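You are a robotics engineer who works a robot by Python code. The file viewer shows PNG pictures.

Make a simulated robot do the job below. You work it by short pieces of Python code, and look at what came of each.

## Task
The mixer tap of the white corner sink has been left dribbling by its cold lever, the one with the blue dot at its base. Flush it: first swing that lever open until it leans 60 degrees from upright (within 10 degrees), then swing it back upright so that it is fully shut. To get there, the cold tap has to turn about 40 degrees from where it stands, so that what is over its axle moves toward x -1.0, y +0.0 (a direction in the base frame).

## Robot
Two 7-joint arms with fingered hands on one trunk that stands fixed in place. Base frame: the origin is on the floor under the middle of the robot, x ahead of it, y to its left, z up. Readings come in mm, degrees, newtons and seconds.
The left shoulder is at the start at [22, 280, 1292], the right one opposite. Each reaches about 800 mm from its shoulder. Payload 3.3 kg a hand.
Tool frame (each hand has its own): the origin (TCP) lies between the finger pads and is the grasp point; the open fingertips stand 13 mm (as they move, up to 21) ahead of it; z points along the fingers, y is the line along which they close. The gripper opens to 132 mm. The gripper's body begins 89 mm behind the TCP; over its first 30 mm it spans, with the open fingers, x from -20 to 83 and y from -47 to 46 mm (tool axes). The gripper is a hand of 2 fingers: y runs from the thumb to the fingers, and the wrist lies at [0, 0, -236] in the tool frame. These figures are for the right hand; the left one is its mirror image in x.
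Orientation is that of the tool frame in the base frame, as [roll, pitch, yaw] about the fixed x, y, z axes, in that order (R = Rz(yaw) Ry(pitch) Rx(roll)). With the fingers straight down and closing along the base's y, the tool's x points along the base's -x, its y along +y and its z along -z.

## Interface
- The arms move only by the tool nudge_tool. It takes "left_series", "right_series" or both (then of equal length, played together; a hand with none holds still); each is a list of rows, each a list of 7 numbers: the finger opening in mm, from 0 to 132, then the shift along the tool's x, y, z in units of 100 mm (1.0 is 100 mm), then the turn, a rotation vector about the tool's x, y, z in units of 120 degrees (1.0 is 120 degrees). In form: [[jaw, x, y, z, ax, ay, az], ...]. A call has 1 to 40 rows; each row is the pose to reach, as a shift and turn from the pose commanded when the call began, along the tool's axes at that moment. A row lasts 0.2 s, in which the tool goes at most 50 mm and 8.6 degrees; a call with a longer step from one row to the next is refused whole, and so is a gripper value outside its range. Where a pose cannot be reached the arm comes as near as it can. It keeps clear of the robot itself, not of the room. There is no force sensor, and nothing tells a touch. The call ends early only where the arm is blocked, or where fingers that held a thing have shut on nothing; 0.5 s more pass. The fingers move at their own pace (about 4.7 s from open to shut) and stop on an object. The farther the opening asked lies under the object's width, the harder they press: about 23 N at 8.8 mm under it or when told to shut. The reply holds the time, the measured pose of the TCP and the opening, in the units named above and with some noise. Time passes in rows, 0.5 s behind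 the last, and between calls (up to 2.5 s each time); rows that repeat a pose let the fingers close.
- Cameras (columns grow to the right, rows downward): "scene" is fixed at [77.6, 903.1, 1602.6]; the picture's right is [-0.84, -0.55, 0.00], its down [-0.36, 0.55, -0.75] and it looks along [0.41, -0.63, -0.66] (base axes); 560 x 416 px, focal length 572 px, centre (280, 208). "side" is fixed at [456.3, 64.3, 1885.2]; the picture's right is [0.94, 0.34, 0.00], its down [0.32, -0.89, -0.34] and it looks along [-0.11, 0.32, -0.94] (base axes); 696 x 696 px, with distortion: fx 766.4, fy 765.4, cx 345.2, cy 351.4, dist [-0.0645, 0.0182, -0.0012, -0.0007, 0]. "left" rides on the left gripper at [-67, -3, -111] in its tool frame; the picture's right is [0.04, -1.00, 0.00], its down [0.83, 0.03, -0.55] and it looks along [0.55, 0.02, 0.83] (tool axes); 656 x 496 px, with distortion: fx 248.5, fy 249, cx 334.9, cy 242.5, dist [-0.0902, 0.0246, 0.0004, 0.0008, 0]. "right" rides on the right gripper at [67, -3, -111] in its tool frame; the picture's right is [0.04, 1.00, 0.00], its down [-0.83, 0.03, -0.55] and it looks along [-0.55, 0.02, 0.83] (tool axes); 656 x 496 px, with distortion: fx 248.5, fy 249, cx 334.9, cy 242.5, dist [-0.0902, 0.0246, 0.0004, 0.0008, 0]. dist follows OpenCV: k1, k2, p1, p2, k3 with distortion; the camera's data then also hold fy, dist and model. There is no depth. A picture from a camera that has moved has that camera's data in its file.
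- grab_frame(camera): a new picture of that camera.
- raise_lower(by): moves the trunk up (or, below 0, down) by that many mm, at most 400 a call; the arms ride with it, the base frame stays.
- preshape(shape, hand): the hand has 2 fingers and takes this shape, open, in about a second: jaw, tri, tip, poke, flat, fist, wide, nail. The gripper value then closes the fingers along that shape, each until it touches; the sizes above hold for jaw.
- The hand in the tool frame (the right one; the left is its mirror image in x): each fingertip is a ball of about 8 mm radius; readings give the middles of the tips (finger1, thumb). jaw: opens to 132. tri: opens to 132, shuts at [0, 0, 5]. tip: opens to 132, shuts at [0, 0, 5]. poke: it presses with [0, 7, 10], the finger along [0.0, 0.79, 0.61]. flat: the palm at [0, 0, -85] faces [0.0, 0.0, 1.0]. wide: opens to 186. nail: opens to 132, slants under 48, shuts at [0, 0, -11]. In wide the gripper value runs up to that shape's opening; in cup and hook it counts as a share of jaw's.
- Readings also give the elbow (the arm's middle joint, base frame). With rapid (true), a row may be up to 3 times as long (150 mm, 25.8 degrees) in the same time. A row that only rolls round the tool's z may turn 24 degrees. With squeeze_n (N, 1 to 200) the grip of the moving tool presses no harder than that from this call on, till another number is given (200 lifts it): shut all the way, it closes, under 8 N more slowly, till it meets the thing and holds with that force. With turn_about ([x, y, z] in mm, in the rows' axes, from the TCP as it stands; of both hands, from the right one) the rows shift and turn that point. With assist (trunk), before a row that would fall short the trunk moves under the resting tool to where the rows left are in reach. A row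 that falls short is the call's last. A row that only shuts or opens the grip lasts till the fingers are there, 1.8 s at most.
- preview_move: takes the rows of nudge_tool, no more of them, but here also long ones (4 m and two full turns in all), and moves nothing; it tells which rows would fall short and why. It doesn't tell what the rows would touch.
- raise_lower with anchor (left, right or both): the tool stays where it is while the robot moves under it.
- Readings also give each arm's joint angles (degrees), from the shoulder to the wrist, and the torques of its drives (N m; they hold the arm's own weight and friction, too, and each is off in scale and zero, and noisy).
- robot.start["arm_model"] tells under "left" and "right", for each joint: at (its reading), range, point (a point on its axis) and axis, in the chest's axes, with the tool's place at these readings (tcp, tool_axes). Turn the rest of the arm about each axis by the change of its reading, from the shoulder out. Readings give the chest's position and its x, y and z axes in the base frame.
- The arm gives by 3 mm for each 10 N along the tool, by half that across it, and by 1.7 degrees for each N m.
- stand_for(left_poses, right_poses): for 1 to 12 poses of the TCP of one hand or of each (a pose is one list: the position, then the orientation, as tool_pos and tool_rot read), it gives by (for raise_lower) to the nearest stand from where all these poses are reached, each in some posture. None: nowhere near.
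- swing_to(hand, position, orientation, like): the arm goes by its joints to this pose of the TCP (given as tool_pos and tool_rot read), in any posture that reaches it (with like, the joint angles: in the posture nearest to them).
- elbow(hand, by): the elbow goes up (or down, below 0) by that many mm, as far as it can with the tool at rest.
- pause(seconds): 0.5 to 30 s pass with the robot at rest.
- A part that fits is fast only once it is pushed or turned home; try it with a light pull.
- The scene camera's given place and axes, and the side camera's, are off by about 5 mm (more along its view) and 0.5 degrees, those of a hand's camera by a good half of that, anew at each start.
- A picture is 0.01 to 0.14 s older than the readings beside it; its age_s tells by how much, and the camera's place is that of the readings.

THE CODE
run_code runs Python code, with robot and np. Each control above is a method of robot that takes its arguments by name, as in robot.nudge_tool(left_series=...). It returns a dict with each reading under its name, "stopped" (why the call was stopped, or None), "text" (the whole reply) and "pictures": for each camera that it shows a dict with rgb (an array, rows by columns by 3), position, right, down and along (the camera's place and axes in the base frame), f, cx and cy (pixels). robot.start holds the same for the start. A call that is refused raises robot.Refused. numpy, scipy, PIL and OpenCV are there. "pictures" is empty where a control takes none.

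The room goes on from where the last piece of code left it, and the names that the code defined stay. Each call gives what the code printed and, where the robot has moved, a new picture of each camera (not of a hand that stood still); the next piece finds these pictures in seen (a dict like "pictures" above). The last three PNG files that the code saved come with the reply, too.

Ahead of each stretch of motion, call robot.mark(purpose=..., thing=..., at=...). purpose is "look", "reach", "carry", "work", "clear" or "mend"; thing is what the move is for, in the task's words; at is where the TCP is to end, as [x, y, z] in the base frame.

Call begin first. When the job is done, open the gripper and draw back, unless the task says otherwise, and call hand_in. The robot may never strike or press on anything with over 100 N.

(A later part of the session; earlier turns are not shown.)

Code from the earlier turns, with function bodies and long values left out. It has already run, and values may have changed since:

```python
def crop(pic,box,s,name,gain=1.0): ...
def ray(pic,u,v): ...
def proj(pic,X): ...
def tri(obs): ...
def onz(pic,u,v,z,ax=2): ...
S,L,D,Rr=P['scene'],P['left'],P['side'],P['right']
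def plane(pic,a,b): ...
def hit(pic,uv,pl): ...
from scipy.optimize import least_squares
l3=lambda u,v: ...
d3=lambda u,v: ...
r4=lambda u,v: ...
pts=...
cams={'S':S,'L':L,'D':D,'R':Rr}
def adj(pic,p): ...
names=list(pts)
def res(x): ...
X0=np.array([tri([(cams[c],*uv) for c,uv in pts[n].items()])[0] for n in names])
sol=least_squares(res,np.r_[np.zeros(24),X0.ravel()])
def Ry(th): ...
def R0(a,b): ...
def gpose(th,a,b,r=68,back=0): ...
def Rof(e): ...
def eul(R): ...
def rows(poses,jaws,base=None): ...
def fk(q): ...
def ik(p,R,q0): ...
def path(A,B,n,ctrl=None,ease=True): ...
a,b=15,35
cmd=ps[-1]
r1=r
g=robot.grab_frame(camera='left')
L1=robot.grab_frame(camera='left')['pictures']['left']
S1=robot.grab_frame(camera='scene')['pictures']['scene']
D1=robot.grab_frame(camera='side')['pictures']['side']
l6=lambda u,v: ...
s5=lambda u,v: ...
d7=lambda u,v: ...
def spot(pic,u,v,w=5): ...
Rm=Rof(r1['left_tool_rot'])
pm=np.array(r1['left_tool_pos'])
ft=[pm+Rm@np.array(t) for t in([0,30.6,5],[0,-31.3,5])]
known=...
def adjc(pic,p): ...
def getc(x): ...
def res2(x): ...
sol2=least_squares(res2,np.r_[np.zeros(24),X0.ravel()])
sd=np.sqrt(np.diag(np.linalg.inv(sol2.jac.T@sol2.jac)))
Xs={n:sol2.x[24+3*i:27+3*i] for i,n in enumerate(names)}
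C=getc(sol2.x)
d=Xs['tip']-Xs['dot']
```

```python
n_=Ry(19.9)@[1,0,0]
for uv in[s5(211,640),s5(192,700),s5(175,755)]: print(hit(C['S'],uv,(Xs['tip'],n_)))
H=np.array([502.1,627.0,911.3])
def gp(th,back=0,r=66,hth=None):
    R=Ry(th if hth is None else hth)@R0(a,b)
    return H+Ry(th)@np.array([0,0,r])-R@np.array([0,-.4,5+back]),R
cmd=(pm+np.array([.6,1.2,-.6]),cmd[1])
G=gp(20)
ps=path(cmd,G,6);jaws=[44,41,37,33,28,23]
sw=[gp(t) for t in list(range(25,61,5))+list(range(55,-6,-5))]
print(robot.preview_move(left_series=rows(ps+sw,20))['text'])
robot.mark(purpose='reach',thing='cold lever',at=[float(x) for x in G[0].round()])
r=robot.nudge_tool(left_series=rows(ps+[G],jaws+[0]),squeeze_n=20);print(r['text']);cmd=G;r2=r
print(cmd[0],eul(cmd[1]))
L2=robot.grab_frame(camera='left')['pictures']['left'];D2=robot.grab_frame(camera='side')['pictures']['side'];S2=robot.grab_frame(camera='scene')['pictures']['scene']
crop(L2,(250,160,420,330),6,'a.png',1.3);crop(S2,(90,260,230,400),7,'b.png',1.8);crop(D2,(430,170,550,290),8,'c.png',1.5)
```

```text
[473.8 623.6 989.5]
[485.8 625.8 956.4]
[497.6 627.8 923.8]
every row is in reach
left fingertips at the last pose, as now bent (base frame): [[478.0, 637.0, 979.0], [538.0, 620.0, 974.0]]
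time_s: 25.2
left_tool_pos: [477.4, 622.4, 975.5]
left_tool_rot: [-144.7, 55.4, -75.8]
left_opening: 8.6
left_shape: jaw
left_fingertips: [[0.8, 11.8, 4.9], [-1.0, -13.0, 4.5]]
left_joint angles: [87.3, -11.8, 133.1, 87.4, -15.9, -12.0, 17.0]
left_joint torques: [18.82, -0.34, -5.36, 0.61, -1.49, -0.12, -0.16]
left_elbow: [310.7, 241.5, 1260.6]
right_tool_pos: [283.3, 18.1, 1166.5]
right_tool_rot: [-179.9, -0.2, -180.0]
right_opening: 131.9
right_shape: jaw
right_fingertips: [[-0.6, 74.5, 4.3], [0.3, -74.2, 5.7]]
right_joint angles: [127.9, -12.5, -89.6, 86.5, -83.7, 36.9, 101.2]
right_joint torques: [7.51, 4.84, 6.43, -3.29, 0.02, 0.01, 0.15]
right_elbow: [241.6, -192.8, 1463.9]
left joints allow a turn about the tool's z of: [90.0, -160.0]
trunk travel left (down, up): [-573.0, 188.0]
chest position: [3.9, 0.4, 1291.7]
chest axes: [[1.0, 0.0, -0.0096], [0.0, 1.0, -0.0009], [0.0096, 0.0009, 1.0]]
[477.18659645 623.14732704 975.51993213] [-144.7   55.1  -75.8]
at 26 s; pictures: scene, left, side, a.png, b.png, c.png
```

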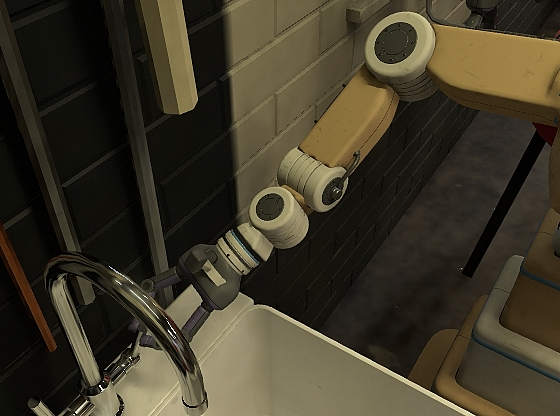

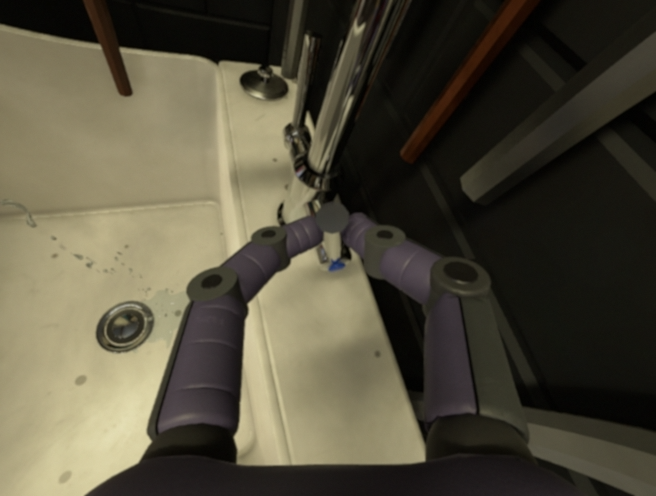

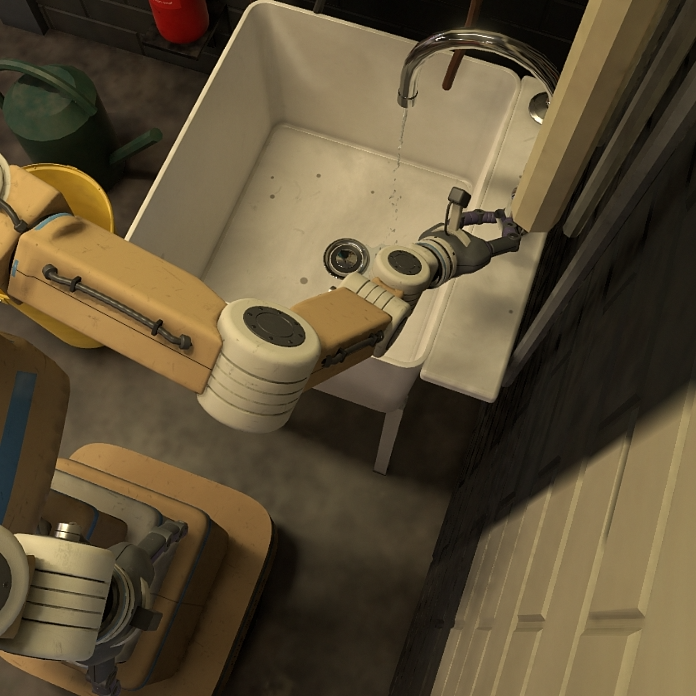

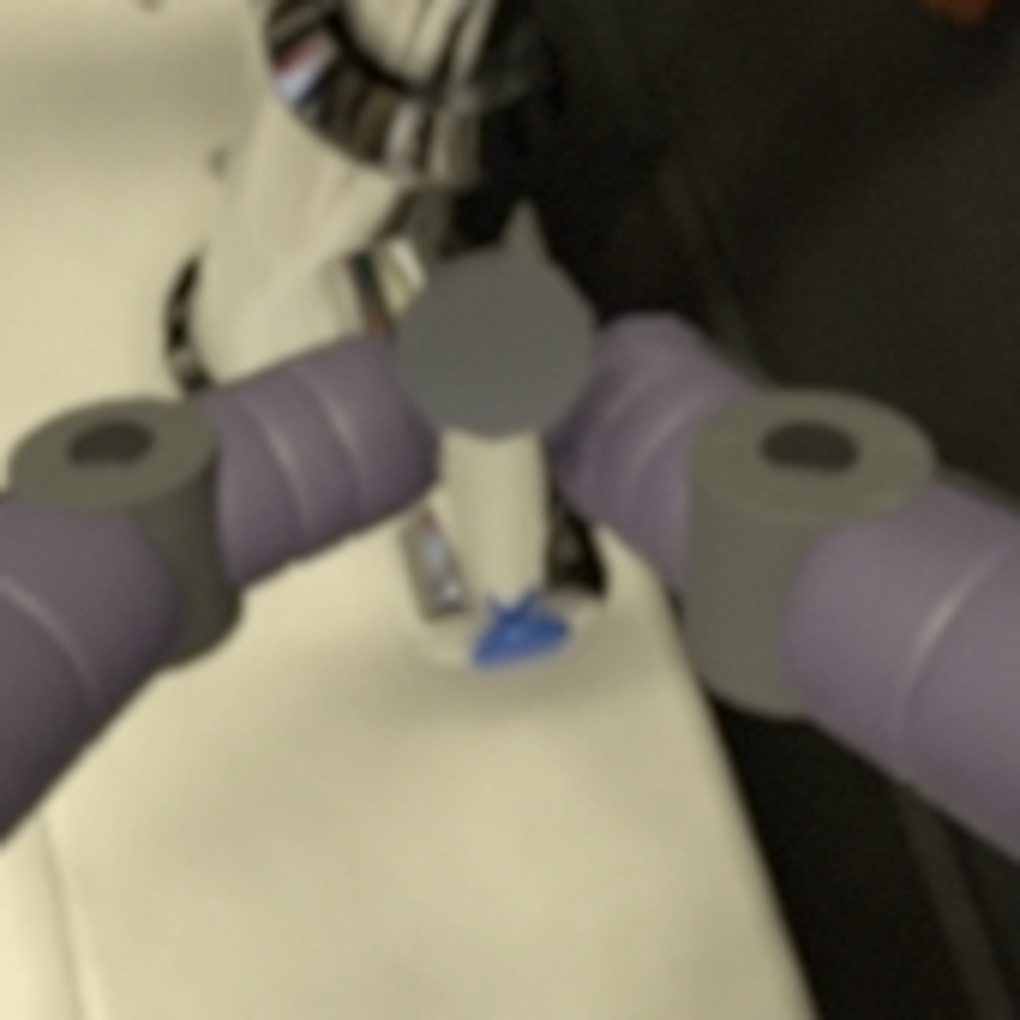

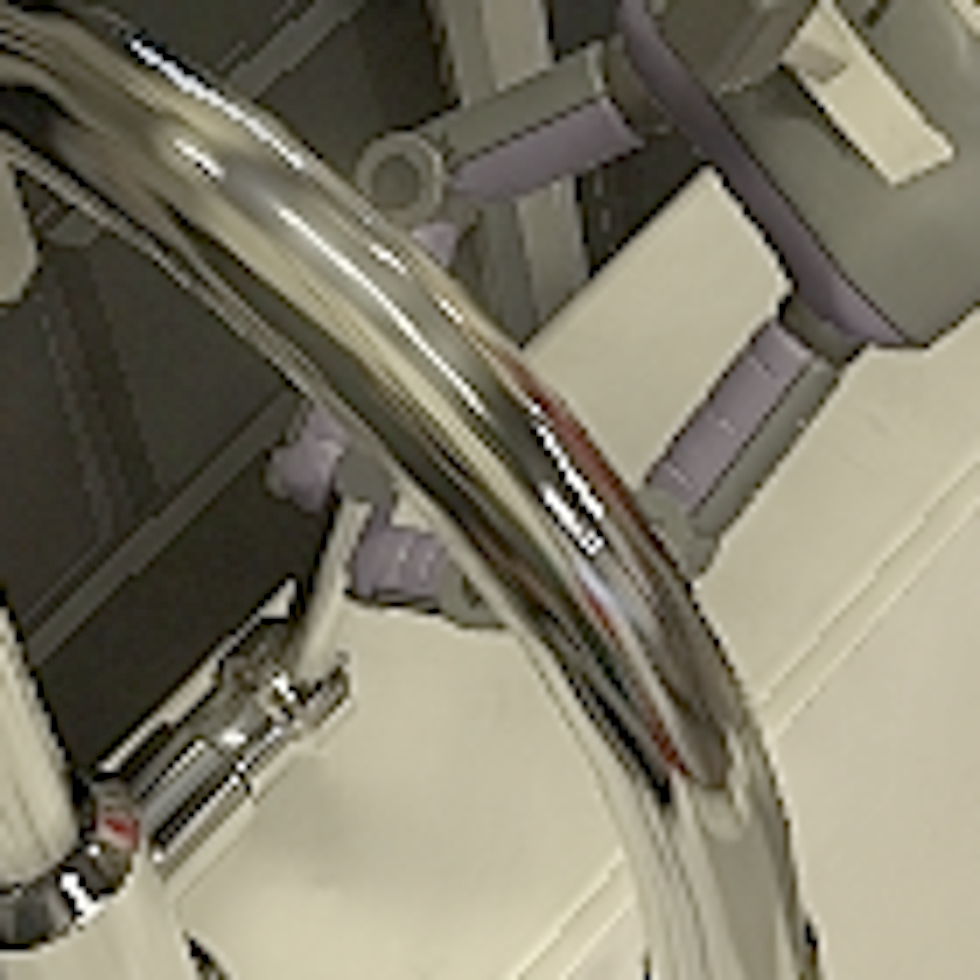

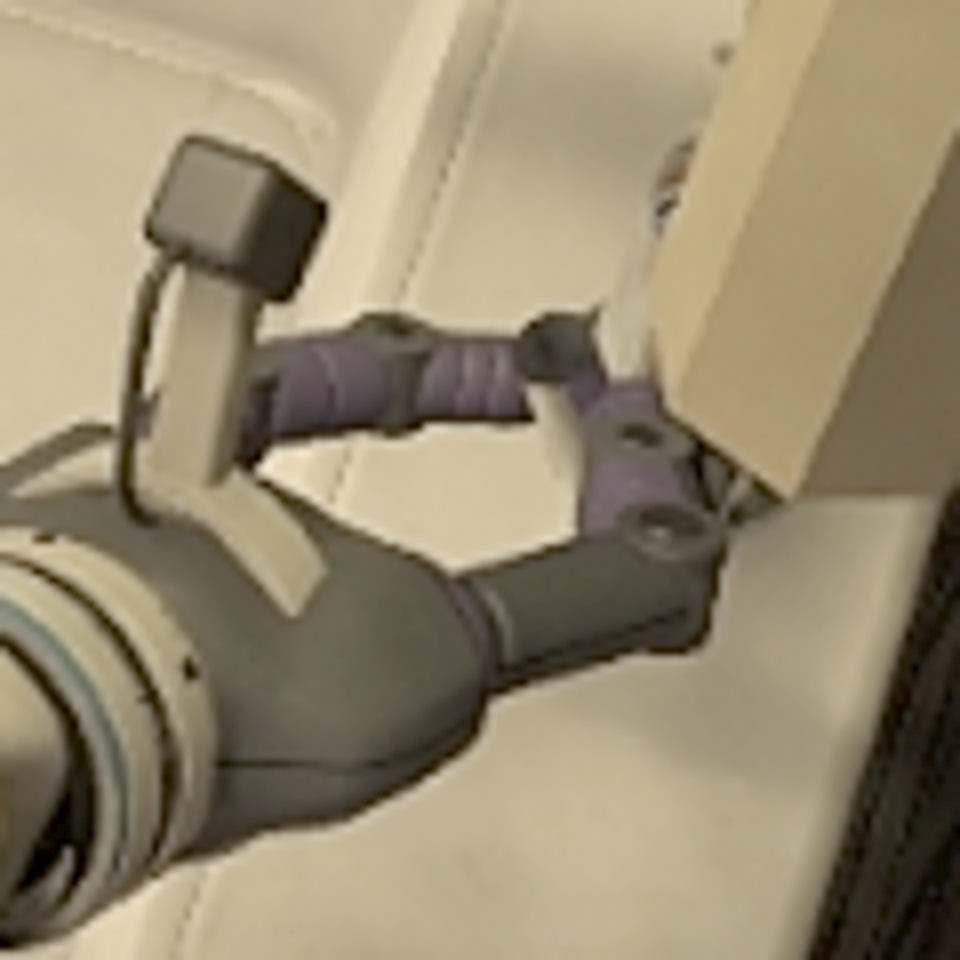

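```python
ths=[22,26,31,36.5,42,47.5,52.5,57,60]
ps=[gp(t) for t in ths]
robot.mark(purpose='work',thing='cold lever',at=[float(x) for x in ps[-1][0].round()])
r=robot.nudge_tool(left_series=rows(ps,0));print(r['text']);cmd=ps[-1];r3=r
print(cmd[0],eul(cmd[1]))
L3=robot.grab_frame(camera='left')['pictures']['left'];D3=robot.grab_frame(camera='side')['pictures']['side'];S3=robot.grab_frame(camera='scene')['pictures']['scene']
crop(L3,(250,160,420,330),6,'a.png',1.3);crop(S3,(100,276,240,416),7,'b.png',1.8);crop(D3,(430,170,550,290),8,'c.png',1.5)
def tipat(t): return np.array([502.1,624.1,911.3])+Ry(t)@[0,0,85.3]
for t in(20,50,55,60,65): print(t,((proj(C['D'],tipat(t))-[430,170])*8).round(),((proj(C['S'],tipat(t))-[100,276])*7).round(),((proj(adjc(L3,sol2.x[18:24]),tipat(t))-[250,160])*6).round())
```

```text
time_s: 28.4
left_tool_pos: [443.7, 622.3, 946.9]
left_tool_rot: [-96.8, 33.0, -41.2]
left_opening: 8.2
left_shape: jaw
left_fingertips: [[-0.7, 10.9, 3.5], [0.2, -13.2, 4.7]]
left_joint angles: [58.6, -11.7, 130.5, 79.2, -52.2, -16.9, 79.2]
left_joint torques: [10.68, 2.54, -1.3, 3.63, 0.07, 0.43, -0.1]
left_elbow: [256.2, 240.1, 1123.4]
right_tool_pos: [283.2, 17.6, 1166.5]
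right_tool_rot: [-179.9, -0.1, -180.0]
right_opening: 131.9
right_shape: jaw
right_fingertips: [[-0.6, 74.5, 4.3], [0.3, -74.2, 5.7]]
right_joint angles: [128.0, -12.5, -89.7, 86.3, -83.7, 37.1, 101.0]
right_joint torques: [6.91, 4.53, 5.85, -3.62, 0.06, 0.02, 0.13]
right_elbow: [240.6, -190.9, 1462.8]
left joints allow a turn about the tool's z of: [70.0, -100.0]
trunk travel left (down, up): [-573.0, 188.0]
chest position: [3.9, 1.1, 1291.1]
chest axes: [[1.0, 0.0, -0.0094], [0.0, 1.0, -0.0004], [0.0094, 0.0004, 1.0]]
[441.73544899 623.14732704 944.48129503] [-97.   32.6 -41.1]
20 [[555. 345.]] [[296. 361.]] [[1053.  286.]]
50 [[324. 356.]] [[460. 531.]] [[650. 307.]]
55 [[294. 366.]] [[483. 561.]] [[558. 328.]]
60 [[266. 377.]] [[503. 590.]] [[464. 353.]]
65 [[242. 390.]] [[521. 619.]] [[369. 383.]]
at 28 s; pictures: scene, left, side, a.png, b.png, c.png
```

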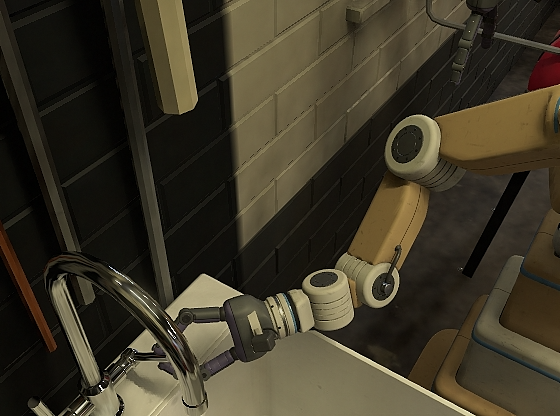

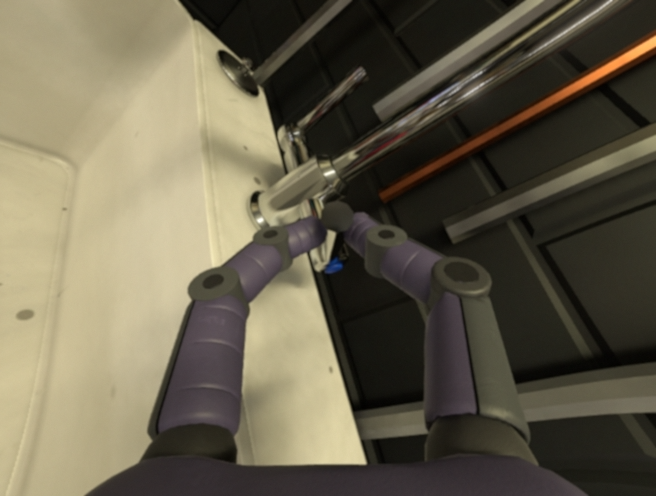

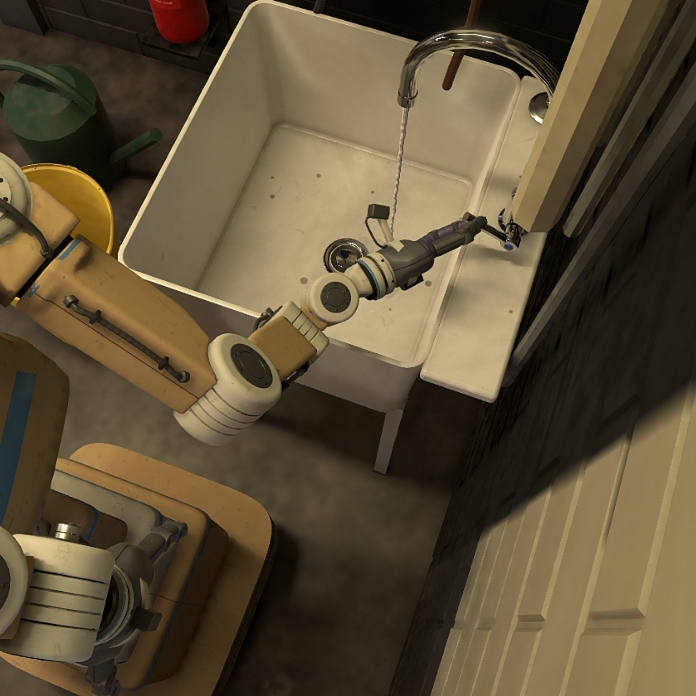

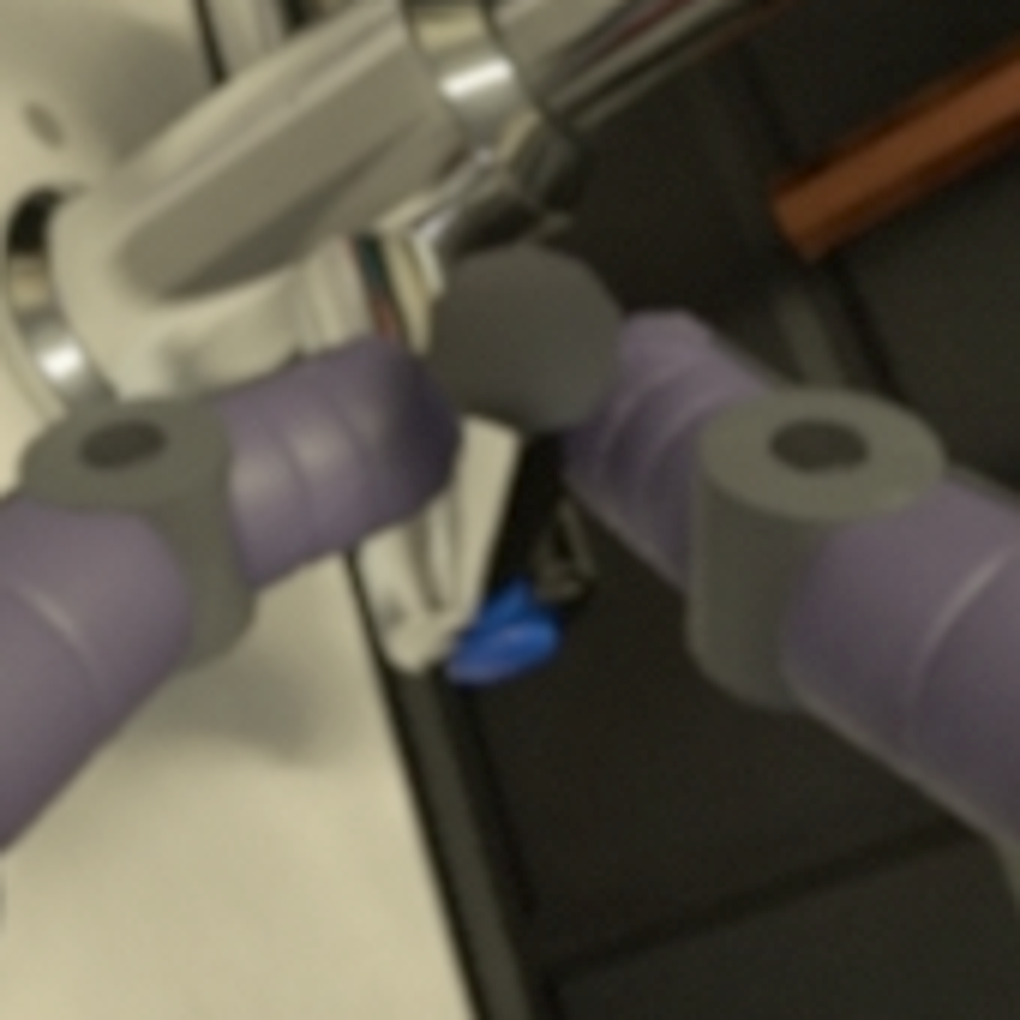

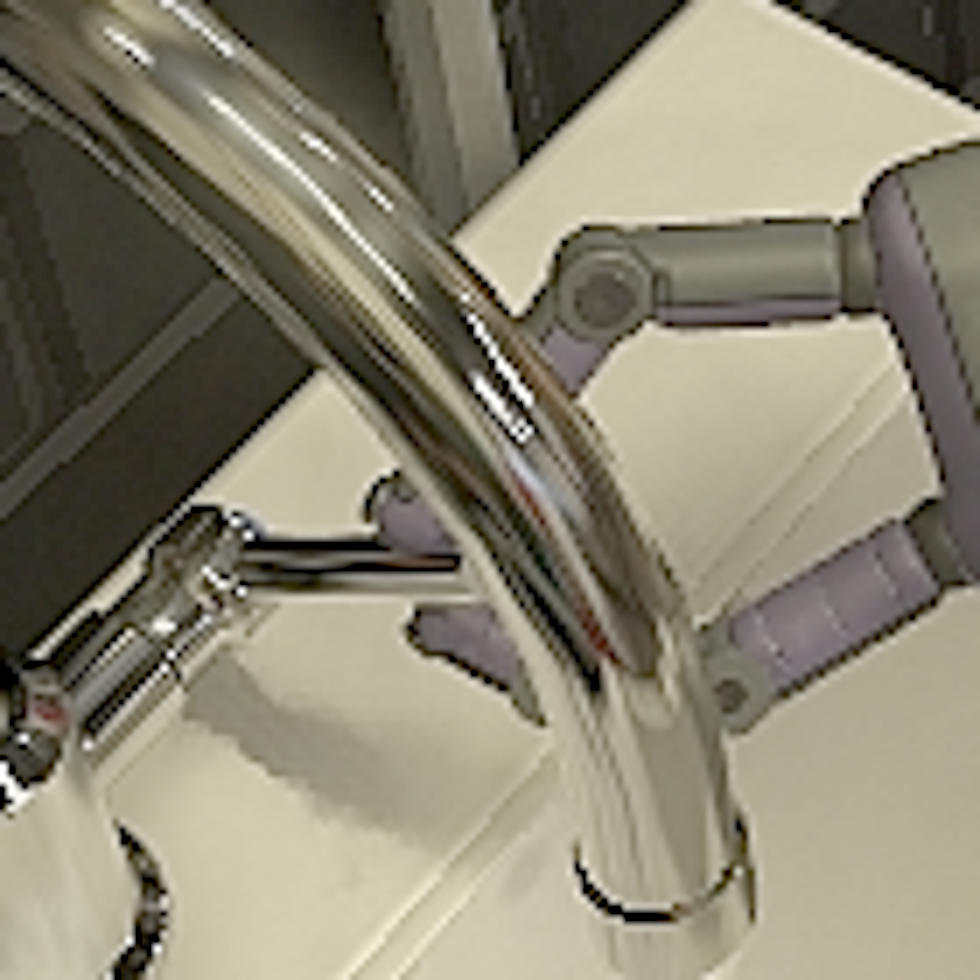

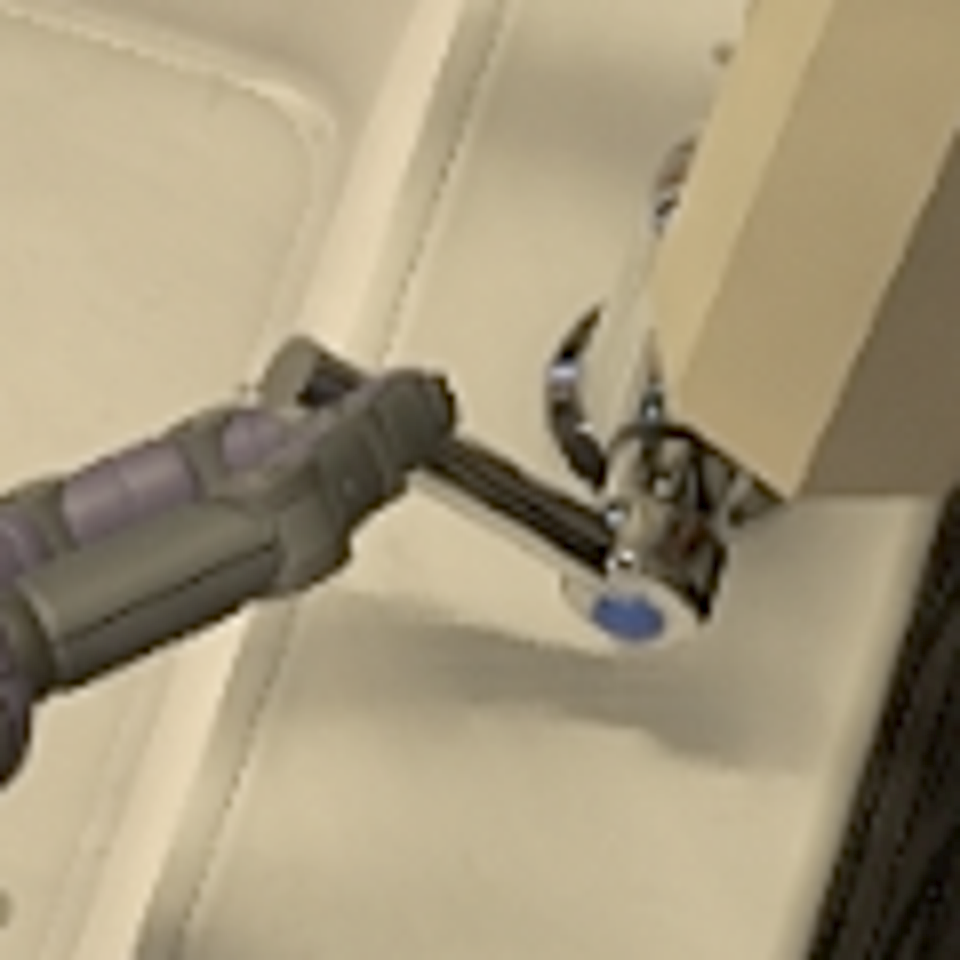

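```python
ths=[57,52,46,40,34,28,22,16,10.5,5.5,1.5,-1.5,-3.5,-4.5]
ps=[gp(t,hth=(t+4.5)*60/64.5) for t in ths]
robot.mark(purpose='work',thing='cold lever',at=[float(x) for x in ps[-1][0].round()])
r=robot.nudge_tool(left_series=rows(ps,0));print(r['text']);cmd=ps[-1];r4_=r
print(cmd[0],eul(cmd[1]))
L4=robot.grab_frame(camera='left')['pictures']['left'];D4=robot.grab_frame(camera='side')['pictures']['side'];S4=robot.grab_frame(camera='scene')['pictures']['scene']
crop(L4,(250,160,420,330),6,'a.png',1.3);crop(S4,(60,276,200,416),7,'b.png',1.8);crop(D4,(430,170,550,290),8,'c.png',1.5)
for t in(-2,0,2,5): print(t,((proj(C['D'],tipat(t))-[430,170])*8).round(),((proj(C['S'],tipat(t))-[60,276])*7).round(),((proj(adjc(L4,sol2.x[18:24]),tipat(t))-[250,160])*6).round())
```

```text
time_s: 31.5
left_tool_pos: [502.0, 623.5, 979.6]
left_tool_rot: [179.5, 55.2, -104.8]
left_opening: 8.9
left_shape: jaw
left_fingertips: [[0.4, 13.9, 5.0], [0.9, -9.1, 3.5]]
left_joint angles: [82.7, -11.9, 112.6, 69.7, 10.5, 13.8, 8.3]
left_joint torques: [23.28, -2.06, -6.36, -2.98, -2.02, -1.6, -0.17]
left_elbow: [307.8, 245.9, 1239.5]
right_tool_pos: [282.9, 17.8, 1166.5]
right_tool_rot: [-179.9, -0.1, -180.0]
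right_opening: 131.9
right_shape: jaw
right_fingertips: [[-0.6, 74.5, 4.3], [0.3, -74.2, 5.7]]
right_joint angles: [128.0, -12.5, -89.7, 86.3, -83.7, 37.1, 100.9]
right_joint torques: [7.45, 4.65, 6.06, -3.42, 0.0, 0.02, 0.11]
right_elbow: [240.6, -190.9, 1462.8]
left joints allow a turn about the tool's z of: [360.0, -190.0]
trunk travel left (down, up): [-573.0, 188.0]
chest position: [3.4, 1.3, 1291.1]
chest axes: [[1.0, 0.0001, -0.0089], [-0.0001, 1.0, -0.0006], [0.0089, 0.0006, 1.0]]
[505.83186924 623.14732704 979.96442621] [-180.   55. -105.]
-2 [[747. 389.]] [[445. 268.]] [[528. 318.]]
0 [[730. 383.]] [[457. 275.]] [[489. 329.]]
2 [[713. 378.]] [[468. 282.]] [[450. 340.]]
5 [[687. 371.]] [[486. 293.]] [[392. 357.]]
at 32 s; pictures: scene, left, side, a.png, b.png, c.png
```

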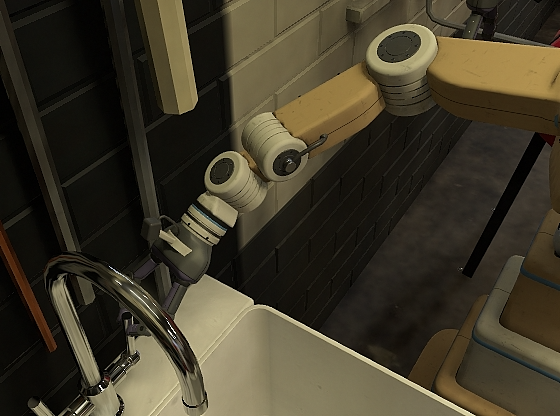

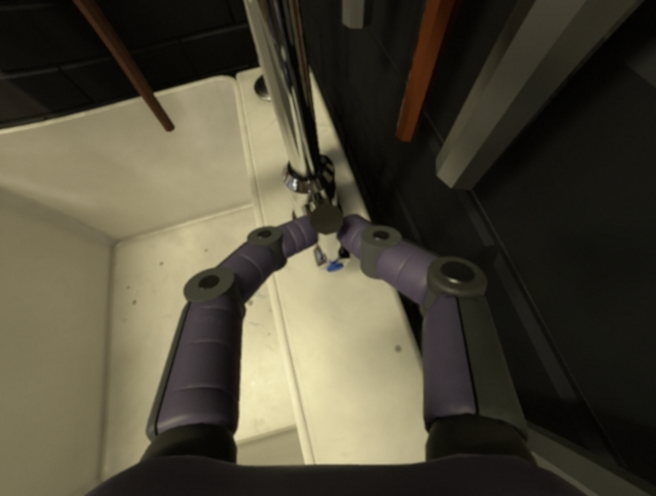

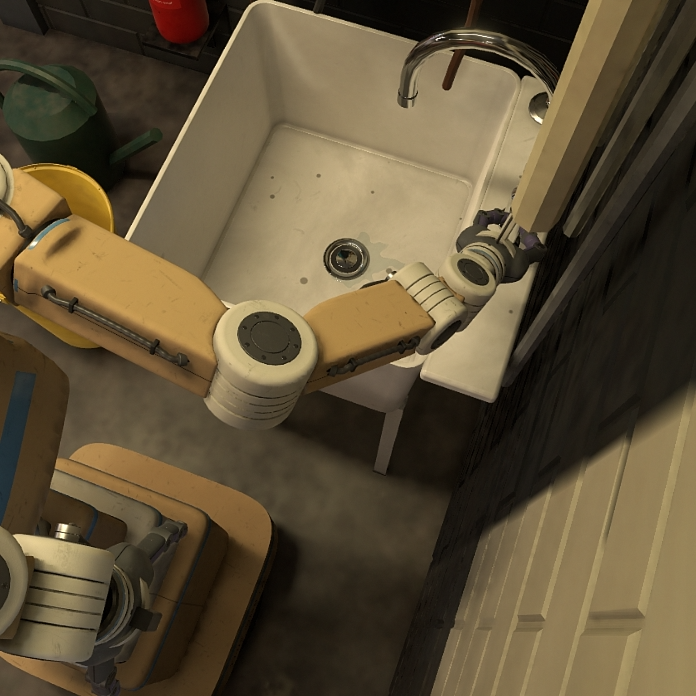

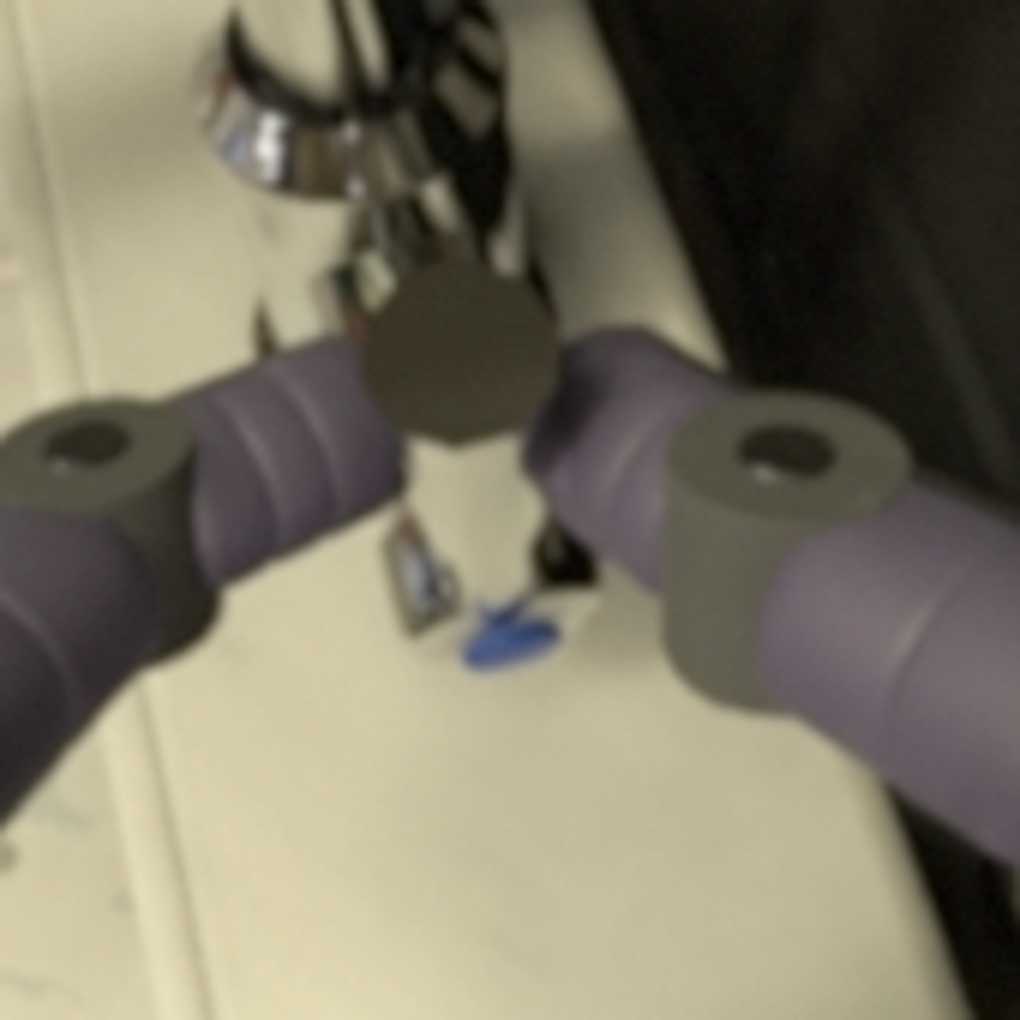

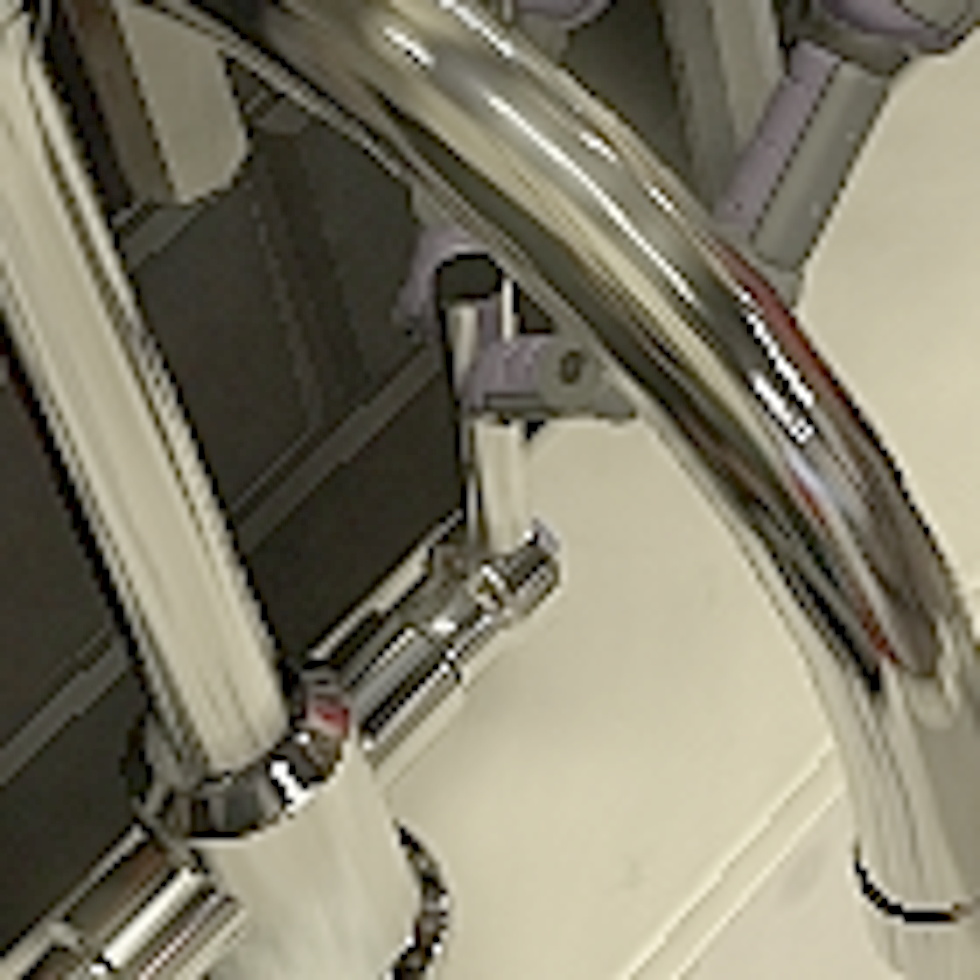

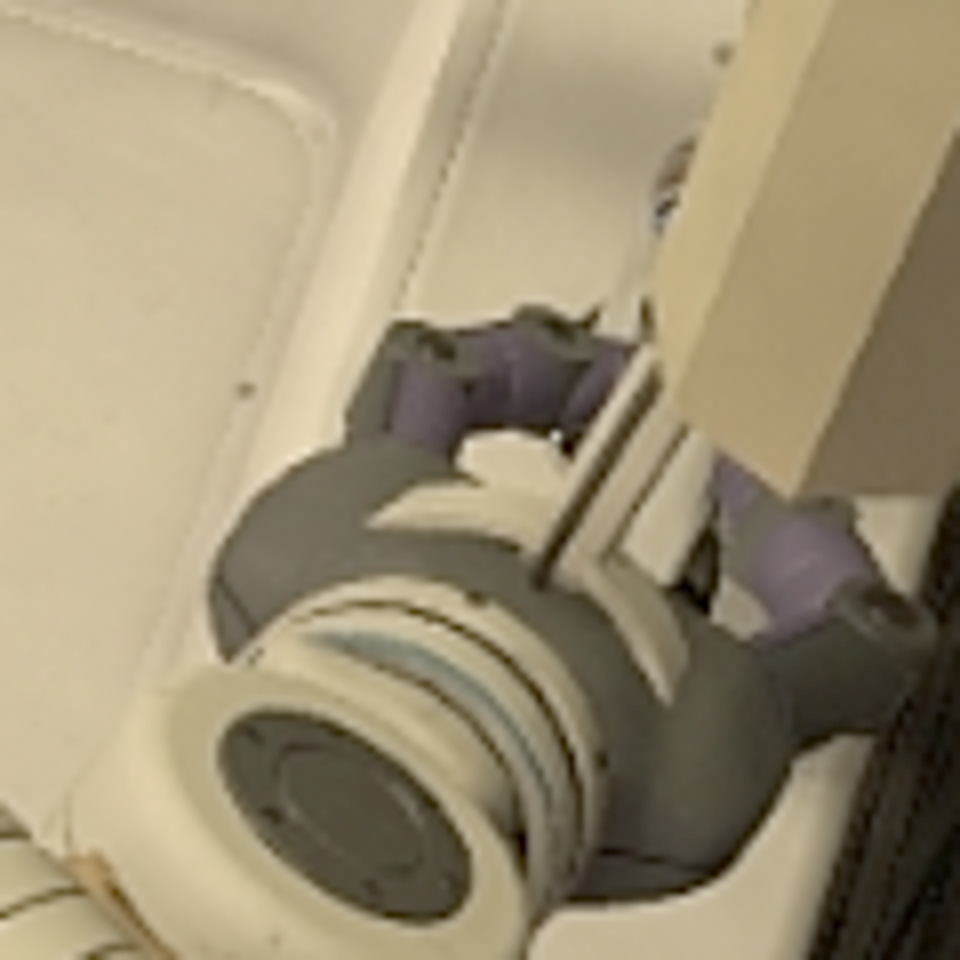

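```python
ps=[gp(t,hth=0) for t in(-6.5,-8.5)]
robot.mark(purpose='work',thing='cold lever',at=[float(x) for x in ps[-1][0].round()])
r=robot.nudge_tool(left_series=rows(ps,0));print(r['text']);cmd=ps[-1];r5=r
L5=robot.grab_frame(camera='left')['pictures']['left'];S5=robot.grab_frame(camera='scene')['pictures']['scene']
crop(L5,(250,160,420,330),6,'a.png',1.3);crop(S5,(60,276,200,416),7,'b.png',1.8)
for t in(-2,0,2,5): print(t,((proj(C['S'],tipat(t))-[60,276])*7).round(),((proj(adjc(L5,sol2.x[18:24]),tipat(t))-[250,160])*6).round())
crop({'rgb':np.hstack([S4['rgb'][300:370,110:150],S5['rgb'][300:370,110:150]])},(0,0,80,70),12,'c.png',1.8)
```

```text
time_s: 32.3
left_tool_pos: [503.8, 622.0, 979.5]
left_tool_rot: [179.2, 54.9, -104.9]
left_opening: 9.0
left_shape: jaw
left_fingertips: [[-0.3, 15.4, 4.8], [-0.2, -8.6, 3.3]]
left_joint angles: [82.6, -11.2, 112.6, 68.1, 10.7, 15.0, 8.4]
left_joint torques: [24.41, -2.4, -8.13, -5.23, -2.95, -2.69, -0.15]
left_elbow: [307.8, 246.3, 1240.8]
right_tool_pos: [282.7, 17.4, 1166.6]
right_tool_rot: [-179.9, -0.1, -180.0]
right_opening: 131.9
right_shape: jaw
right_fingertips: [[-0.6, 74.5, 4.3], [0.3, -74.2, 5.7]]
right_joint angles: [128.0, -12.5, -89.8, 86.2, -83.7, 37.1, 100.8]
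right_joint torques: [7.01, 4.13, 6.01, -3.77, 0.08, 0.06, 0.09]
right_elbow: [240.6, -190.9, 1462.8]
left joints allow a turn about the tool's z of: [360.0, -190.0]
trunk travel left (down, up): [-573.0, 188.0]
chest position: [1.6, 0.5, 1291.4]
chest axes: [[1.0, 0.0002, -0.0083], [-0.0002, 1.0, -0.0003], [0.0083, 0.0003, 1.0]]
-2 [[445. 268.]] [[499. 336.]]
0 [[457. 275.]] [[460. 346.]]
2 [[468. 282.]] [[421. 357.]]
5 [[486. 293.]] [[362. 375.]]
at 32 s; pictures: scene, side, a.png, b.png, c.png
```

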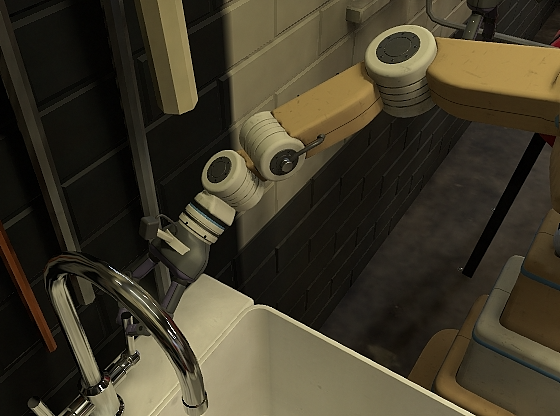

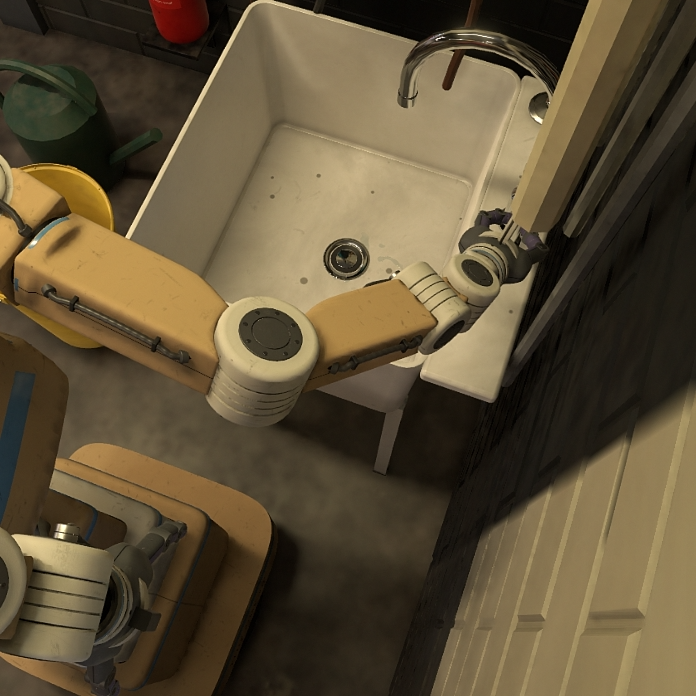

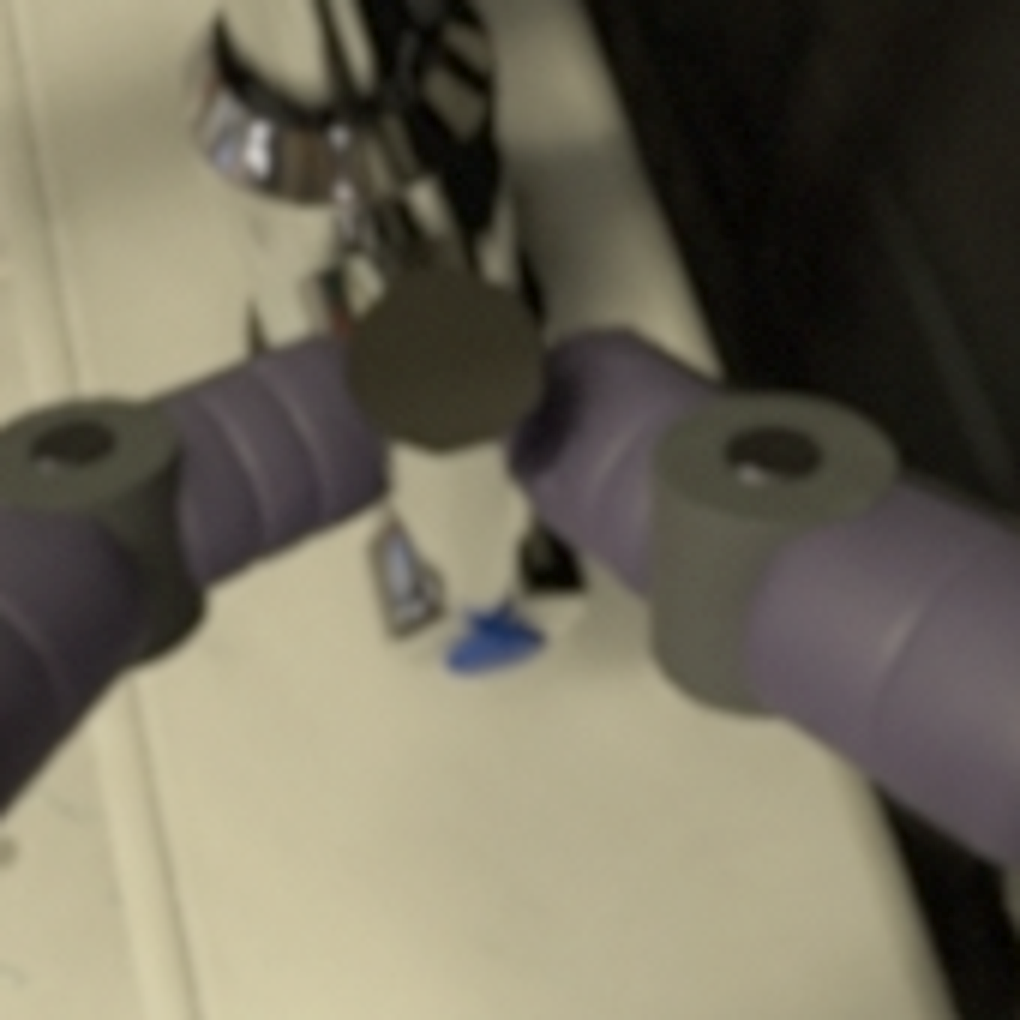

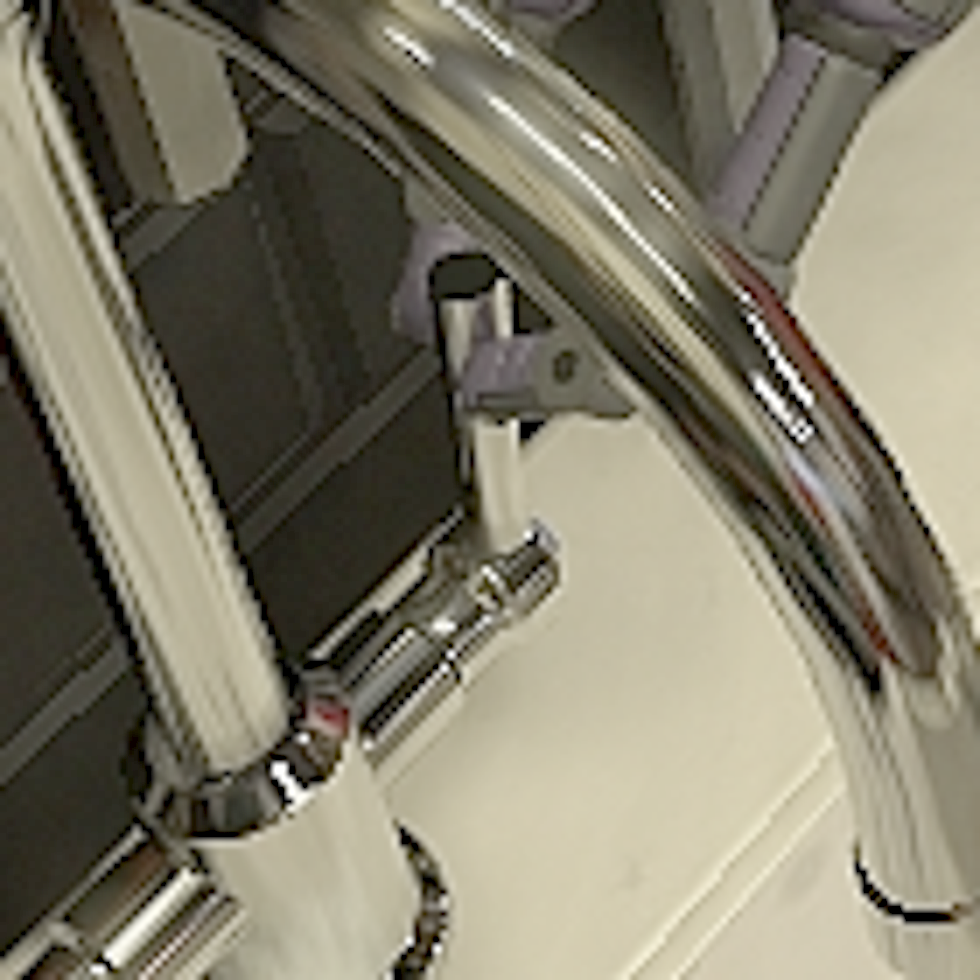

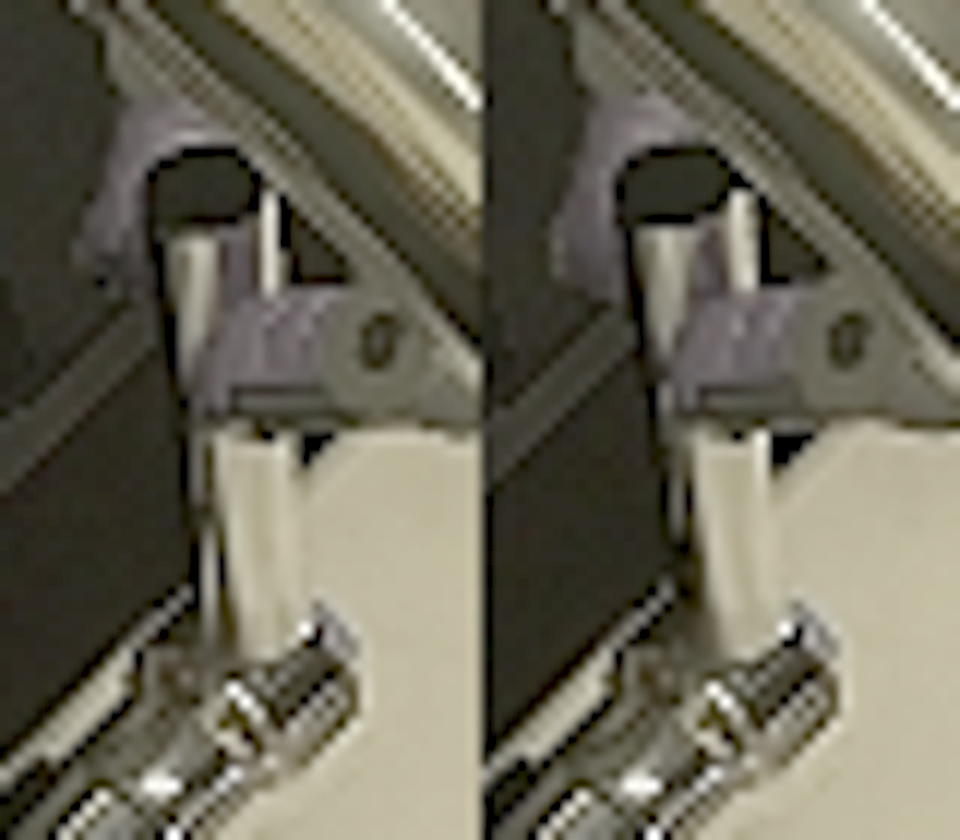

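```python
A_=gp(-2.5,back=6,hth=0)
E_=(np.array([405,525,1040.]),Ry(12)@R0(a,b))
ps=[cmd,gp(-5,back=1,hth=0),A_]+path(A_,E_,10,ctrl=[492,558,1018])
jaws=[24,30,35]+list(np.linspace(41,90,10))
def segd(p,u,v):
    u=np.array(u,float);v=np.array(v,float);t=np.clip((p-u)@(v-u)/((v-u)@(v-u)),0,1);return np.linalg.norm(p-u-t*(v-u))
ok=True
for (p,R),j in zip(ps,jaws):
    th=p+R@[0,-(j/2+8.5),5];fi=p+R@[0,j/2+8,5];kn=p+R@[0,-68,-38];wr=p-236*R[:,2];j5=p-300*R[:,2]
    c=[segd(th,H,tipat(0))-14.5,segd(fi,H,tipat(0))-14.5,min(segd(kn,[570,495,760],[567,492,1400]),segd(kn,[574,628,990],[574,628,1400]))-26,min(segd(x,[502,477,1243],[502,477,1600]) for x in(wr,j5))-77]
    print(p.round(),round(j),np.round(c));ok&=c[0]>4 and c[2]>5 and c[3]>20
if ok:
    robot.mark(purpose='clear',thing='cold lever',at=[float(x) for x in E_[0]])
    r=robot.nudge_tool(left_series=rows(ps,jaws));print(r['text']);cmd=ps[-1]
    L6=robot.grab_frame(camera='left')['pictures']['left'];S6=robot.grab_frame(camera='scene')['pictures']['scene']
    crop(L6,(280,30,500,250),5,'a.png',1.3);crop(S6,(60,276,200,416),7,'b.png',1.8)
    for t in(-2,0,2,5): print(t,((proj(C['S'],tipat(t))-[60,276])*7).round(),((proj(adjc(L6,sol2.x[18:24]),tipat(t))-[280,30])*5).round())
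    crop({'rgb':np.hstack([x['rgb'][300:370,110:150] for x in(S4,S5,S6)])},(0,0,120,70),9,'c.png',1.8)
```

```text
[510. 623. 979.] 24 [15. -2. 27. 63.]
[506. 622. 980.] 30 [14.  4. 28. 64.]
[502. 618. 984.] 35 [13.  9. 33. 64.]
[501. 611. 988.] 41 [18. 13. 41. 65.]
[497. 601. 994.] 46 [24. 21. 35. 67.]
[ 492.  589. 1000.] 52 [32. 33. 26. 72.]
[ 484.  577. 1008.] 57 [43. 48. 20. 80.]
[ 473.  565. 1015.] 63 [55. 66. 21. 91.]
[ 460.  554. 1022.] 68 [ 68.  86.  30. 104.]
[ 445.  544. 1028.] 74 [ 81. 105.  44. 119.]
[ 430.  536. 1033.] 79 [ 94. 125.  60. 135.]
[ 416.  529. 1037.] 85 [105. 142.  75. 149.]
[ 405.  525. 1040.] 90 [114. 155.  87. 160.]
time_s: 36.3
left_tool_pos: [455.4, 551.0, 1022.3]
left_tool_rot: [-165.7, 56.3, -93.5]
left_opening: 71.7
left_shape: jaw
left_fingertips: [[-0.3, 43.8, 5.5], [0.5, -45.6, 3.6]]
left_joint angles: [105.7, -19.4, 146.4, 101.3, -19.4, -3.3, 0.8]
left_joint torques: [17.45, -0.41, -4.62, -0.82, -1.29, -0.05, -0.15]
left_elbow: [298.7, 201.2, 1345.5]
left hand out of reach, approached as far as the arm can: row 10 (row 10: the arm would meet the robot's body; short by 9.0 mm and 1.0 degrees)
right_tool_pos: [283.3, 17.9, 1166.3]
right_tool_rot: [-179.9, -0.2, -180.0]
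right_opening: 131.9
right_shape: jaw
right_fingertips: [[-0.6, 74.5, 4.3], [0.3, -74.2, 5.7]]
right_joint angles: [127.8, -12.5, -89.7, 86.5, -83.6, 36.9, 101.2]
right_joint torques: [7.17, 5.42, 5.96, -3.43, 0.01, -0.03, 0.11]
right_elbow: [243.3, -190.1, 1462.5]
left joints allow a turn about the tool's z of: [0.0, -170.0]
trunk travel left (down, up): [-573.0, 188.0]
chest position: [3.6, 0.9, 1292.5]
chest axes: [[1.0, 0.0, -0.0095], [0.0, 1.0, -0.0007], [0.0095, 0.0007, 1.0]]
-2 [[445. 268.]] [[424. 590.]]
0 [[457. 275.]] [[405. 592.]]
2 [[468. 282.]] [[387. 595.]]
5 [[486. 293.]] [[359. 601.]]
at 36 s; pictures: scene, left, side, a.png, b.png, c.png
```

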